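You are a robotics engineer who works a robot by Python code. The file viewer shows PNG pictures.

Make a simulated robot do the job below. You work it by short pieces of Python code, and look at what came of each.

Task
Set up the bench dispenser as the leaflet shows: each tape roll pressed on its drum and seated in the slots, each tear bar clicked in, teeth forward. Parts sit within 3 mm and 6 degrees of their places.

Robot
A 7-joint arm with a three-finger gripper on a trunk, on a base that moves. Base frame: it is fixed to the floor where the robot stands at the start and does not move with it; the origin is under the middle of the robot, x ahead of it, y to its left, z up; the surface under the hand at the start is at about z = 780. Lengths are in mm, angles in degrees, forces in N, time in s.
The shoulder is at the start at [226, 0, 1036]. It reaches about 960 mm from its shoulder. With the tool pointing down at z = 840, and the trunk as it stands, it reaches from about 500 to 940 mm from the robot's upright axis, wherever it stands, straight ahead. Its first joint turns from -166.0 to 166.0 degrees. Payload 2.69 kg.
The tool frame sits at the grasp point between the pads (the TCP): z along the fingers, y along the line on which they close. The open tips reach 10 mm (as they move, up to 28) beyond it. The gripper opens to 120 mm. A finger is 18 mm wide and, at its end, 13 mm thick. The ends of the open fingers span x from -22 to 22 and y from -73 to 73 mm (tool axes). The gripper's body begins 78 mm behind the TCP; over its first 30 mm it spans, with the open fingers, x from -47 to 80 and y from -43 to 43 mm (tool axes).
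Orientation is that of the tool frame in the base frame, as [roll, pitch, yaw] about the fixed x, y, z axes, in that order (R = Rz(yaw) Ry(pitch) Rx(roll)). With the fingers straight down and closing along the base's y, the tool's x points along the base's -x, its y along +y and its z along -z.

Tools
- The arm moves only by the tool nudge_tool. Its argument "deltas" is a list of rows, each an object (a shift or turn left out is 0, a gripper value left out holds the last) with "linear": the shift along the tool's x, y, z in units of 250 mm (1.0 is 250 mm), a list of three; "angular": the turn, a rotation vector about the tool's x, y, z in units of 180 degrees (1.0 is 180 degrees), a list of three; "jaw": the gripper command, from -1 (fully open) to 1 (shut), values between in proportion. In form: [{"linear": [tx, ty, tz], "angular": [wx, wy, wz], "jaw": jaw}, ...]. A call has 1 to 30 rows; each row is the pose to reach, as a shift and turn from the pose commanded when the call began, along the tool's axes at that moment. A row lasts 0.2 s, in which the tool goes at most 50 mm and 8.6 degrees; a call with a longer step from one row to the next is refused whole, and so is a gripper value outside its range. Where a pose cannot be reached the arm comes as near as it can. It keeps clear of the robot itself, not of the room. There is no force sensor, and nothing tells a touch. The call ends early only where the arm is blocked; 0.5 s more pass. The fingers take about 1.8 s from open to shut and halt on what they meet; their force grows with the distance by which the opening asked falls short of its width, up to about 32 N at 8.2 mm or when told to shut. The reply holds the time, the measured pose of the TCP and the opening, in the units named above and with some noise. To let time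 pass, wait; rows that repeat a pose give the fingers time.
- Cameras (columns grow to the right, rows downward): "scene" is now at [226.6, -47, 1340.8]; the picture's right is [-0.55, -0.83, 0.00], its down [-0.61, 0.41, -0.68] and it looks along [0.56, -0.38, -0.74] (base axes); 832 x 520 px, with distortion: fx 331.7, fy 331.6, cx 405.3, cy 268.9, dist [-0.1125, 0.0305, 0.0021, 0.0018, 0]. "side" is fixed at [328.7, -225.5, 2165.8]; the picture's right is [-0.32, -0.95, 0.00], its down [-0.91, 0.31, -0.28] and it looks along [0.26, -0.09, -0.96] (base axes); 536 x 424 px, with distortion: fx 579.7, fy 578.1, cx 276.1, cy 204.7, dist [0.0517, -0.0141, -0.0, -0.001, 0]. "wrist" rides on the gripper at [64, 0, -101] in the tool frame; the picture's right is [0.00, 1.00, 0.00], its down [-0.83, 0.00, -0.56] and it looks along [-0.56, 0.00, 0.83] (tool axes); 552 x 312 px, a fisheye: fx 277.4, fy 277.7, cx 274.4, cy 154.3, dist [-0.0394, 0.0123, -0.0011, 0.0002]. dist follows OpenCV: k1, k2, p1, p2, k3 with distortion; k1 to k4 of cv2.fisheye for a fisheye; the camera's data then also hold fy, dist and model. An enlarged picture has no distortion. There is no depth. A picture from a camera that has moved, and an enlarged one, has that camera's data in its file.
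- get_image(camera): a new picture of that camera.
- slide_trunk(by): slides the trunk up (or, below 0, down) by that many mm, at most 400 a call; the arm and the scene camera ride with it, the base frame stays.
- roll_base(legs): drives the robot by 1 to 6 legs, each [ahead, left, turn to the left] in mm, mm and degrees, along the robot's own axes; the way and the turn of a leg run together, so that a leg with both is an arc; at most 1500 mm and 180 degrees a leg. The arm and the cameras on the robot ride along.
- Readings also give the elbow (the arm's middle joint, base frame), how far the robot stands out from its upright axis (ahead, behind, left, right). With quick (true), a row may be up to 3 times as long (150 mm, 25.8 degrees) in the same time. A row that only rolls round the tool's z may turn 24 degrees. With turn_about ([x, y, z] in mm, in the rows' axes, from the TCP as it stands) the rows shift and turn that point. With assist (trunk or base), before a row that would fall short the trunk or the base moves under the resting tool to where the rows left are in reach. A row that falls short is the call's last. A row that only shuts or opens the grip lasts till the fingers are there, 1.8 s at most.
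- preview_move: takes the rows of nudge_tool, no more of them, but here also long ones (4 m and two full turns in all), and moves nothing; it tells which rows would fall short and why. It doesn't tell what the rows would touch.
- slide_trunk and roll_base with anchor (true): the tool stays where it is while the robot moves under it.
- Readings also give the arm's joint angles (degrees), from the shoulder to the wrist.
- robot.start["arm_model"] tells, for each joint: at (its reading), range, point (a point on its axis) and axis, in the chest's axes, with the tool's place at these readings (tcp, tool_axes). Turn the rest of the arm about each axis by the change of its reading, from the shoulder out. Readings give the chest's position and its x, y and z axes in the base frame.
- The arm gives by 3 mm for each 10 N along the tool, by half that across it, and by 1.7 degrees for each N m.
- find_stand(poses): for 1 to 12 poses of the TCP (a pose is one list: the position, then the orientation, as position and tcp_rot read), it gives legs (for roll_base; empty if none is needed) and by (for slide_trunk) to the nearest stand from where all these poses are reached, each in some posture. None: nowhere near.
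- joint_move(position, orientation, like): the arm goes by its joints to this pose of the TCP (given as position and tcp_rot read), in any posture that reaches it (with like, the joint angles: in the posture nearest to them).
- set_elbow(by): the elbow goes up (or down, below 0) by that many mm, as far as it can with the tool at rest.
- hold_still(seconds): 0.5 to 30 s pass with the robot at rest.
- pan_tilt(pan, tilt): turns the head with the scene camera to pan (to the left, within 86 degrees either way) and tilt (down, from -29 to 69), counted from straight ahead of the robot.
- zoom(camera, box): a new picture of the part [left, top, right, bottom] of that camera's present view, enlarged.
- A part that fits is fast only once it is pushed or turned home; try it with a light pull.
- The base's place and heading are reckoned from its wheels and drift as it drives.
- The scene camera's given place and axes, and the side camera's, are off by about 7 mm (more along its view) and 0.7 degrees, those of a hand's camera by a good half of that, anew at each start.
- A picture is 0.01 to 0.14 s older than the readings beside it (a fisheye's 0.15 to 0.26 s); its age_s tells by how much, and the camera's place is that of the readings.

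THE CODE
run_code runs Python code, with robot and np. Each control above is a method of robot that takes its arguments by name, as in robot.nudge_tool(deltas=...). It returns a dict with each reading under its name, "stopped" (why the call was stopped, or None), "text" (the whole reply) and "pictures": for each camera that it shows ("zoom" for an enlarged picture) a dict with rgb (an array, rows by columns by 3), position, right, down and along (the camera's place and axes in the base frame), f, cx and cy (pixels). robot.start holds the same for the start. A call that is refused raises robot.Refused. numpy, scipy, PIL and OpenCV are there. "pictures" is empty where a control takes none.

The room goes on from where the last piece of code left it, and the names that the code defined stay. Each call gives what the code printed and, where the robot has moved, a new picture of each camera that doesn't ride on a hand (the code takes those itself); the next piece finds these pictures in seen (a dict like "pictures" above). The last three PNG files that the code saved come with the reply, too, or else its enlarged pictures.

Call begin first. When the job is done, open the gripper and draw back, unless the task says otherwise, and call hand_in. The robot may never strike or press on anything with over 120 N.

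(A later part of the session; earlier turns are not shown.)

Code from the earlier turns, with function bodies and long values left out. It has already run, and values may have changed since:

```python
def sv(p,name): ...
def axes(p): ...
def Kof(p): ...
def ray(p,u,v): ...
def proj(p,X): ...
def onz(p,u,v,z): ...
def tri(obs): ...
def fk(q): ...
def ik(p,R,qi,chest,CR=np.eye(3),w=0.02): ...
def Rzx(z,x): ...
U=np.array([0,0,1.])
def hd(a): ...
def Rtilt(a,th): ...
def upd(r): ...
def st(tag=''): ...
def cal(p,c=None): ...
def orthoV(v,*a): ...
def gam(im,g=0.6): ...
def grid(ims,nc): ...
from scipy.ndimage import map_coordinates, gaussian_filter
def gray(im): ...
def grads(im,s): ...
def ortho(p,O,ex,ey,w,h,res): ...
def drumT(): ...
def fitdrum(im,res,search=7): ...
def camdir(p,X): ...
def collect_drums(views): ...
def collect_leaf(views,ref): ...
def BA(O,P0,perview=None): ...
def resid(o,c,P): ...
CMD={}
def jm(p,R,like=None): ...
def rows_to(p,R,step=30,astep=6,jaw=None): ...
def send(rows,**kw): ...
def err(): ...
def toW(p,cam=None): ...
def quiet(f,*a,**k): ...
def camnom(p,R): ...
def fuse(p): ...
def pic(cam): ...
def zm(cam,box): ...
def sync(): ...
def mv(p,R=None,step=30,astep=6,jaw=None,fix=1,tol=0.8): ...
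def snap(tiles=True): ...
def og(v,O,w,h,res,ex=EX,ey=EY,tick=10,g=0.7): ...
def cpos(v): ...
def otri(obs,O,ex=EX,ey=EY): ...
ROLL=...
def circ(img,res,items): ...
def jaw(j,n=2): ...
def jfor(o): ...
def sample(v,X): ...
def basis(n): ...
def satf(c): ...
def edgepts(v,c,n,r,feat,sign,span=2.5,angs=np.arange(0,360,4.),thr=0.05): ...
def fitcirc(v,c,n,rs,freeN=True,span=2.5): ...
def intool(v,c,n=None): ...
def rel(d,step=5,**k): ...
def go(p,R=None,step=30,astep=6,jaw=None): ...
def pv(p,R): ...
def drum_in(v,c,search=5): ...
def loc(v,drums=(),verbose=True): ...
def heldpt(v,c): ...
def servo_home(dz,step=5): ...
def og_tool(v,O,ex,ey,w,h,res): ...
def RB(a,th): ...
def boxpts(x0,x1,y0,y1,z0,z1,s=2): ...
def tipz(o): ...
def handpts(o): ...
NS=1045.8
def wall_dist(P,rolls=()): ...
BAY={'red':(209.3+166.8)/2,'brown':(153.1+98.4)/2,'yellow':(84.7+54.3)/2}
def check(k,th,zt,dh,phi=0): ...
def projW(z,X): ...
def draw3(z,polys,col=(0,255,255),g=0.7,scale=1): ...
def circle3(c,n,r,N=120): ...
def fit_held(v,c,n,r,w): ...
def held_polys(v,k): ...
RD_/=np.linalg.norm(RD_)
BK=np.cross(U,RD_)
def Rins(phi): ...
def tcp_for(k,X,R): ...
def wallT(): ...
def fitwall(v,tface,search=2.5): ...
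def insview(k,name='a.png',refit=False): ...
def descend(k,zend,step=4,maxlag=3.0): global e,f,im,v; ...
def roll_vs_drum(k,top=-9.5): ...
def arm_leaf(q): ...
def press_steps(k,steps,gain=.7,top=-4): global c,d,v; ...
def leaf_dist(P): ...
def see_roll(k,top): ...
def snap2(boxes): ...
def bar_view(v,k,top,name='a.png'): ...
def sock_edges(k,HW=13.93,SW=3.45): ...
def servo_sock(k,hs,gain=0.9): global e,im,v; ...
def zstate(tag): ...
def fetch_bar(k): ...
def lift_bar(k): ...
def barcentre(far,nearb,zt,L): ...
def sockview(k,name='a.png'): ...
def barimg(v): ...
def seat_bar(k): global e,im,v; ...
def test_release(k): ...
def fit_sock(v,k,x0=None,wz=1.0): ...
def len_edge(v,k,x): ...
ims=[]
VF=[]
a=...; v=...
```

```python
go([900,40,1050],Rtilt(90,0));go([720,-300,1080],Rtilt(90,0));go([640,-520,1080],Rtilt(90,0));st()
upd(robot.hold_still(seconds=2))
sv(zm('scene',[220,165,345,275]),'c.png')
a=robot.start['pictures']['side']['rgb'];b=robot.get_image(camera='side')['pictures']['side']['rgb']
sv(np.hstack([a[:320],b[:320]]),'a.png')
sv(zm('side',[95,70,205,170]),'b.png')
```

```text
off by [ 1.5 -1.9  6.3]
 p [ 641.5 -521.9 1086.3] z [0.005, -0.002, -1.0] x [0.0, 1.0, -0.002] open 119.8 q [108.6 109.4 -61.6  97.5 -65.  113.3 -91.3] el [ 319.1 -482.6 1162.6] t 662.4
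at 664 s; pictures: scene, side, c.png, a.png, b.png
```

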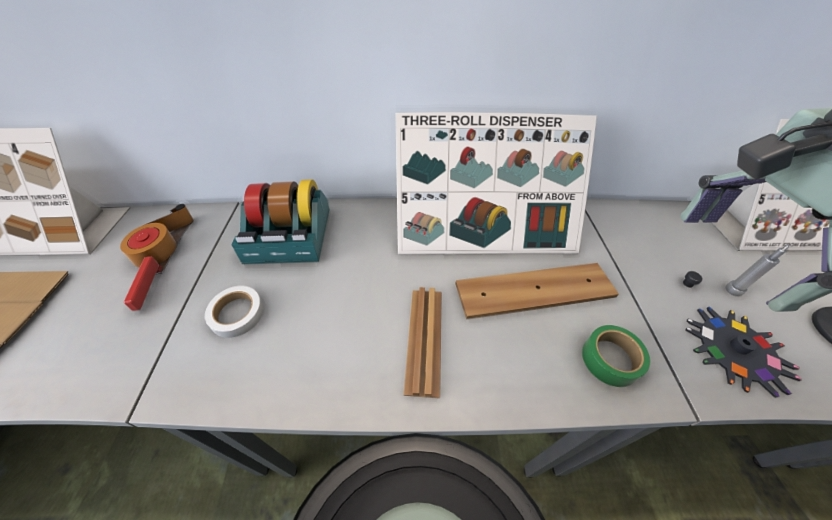

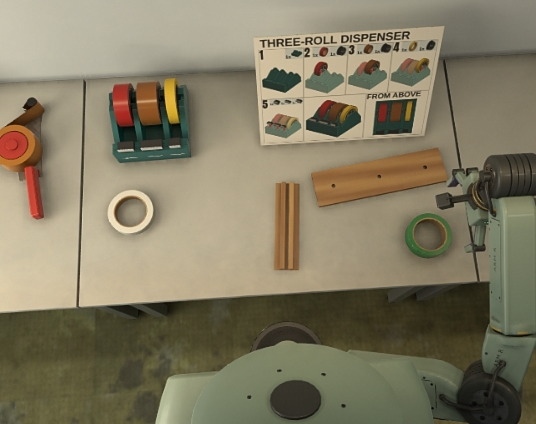

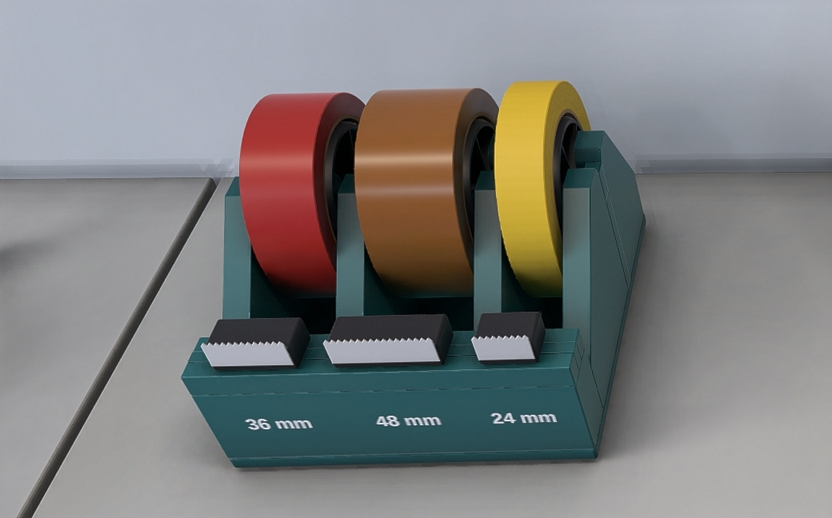

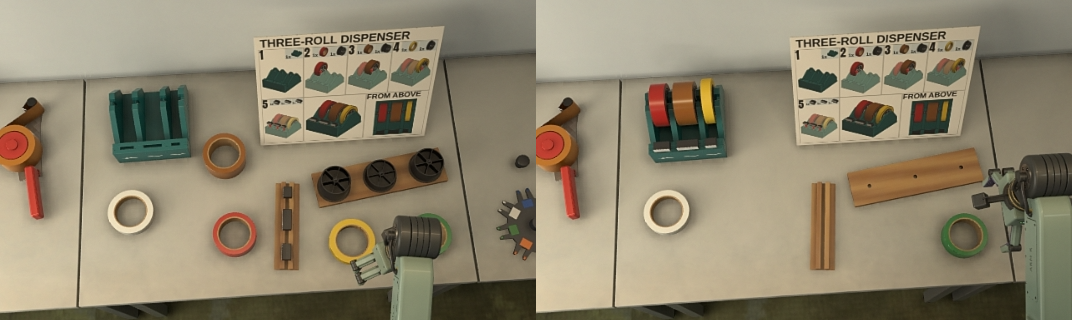

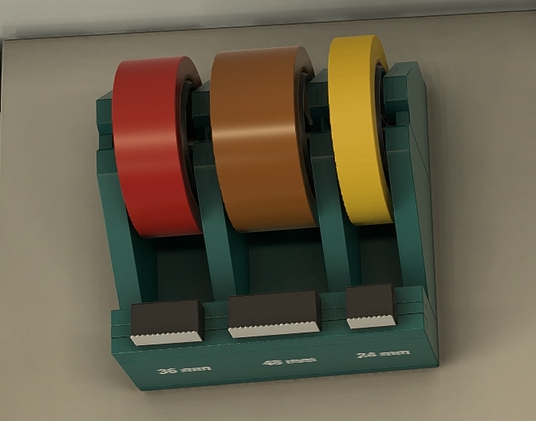

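Request:
hand_in()

```text
Handed in.
```

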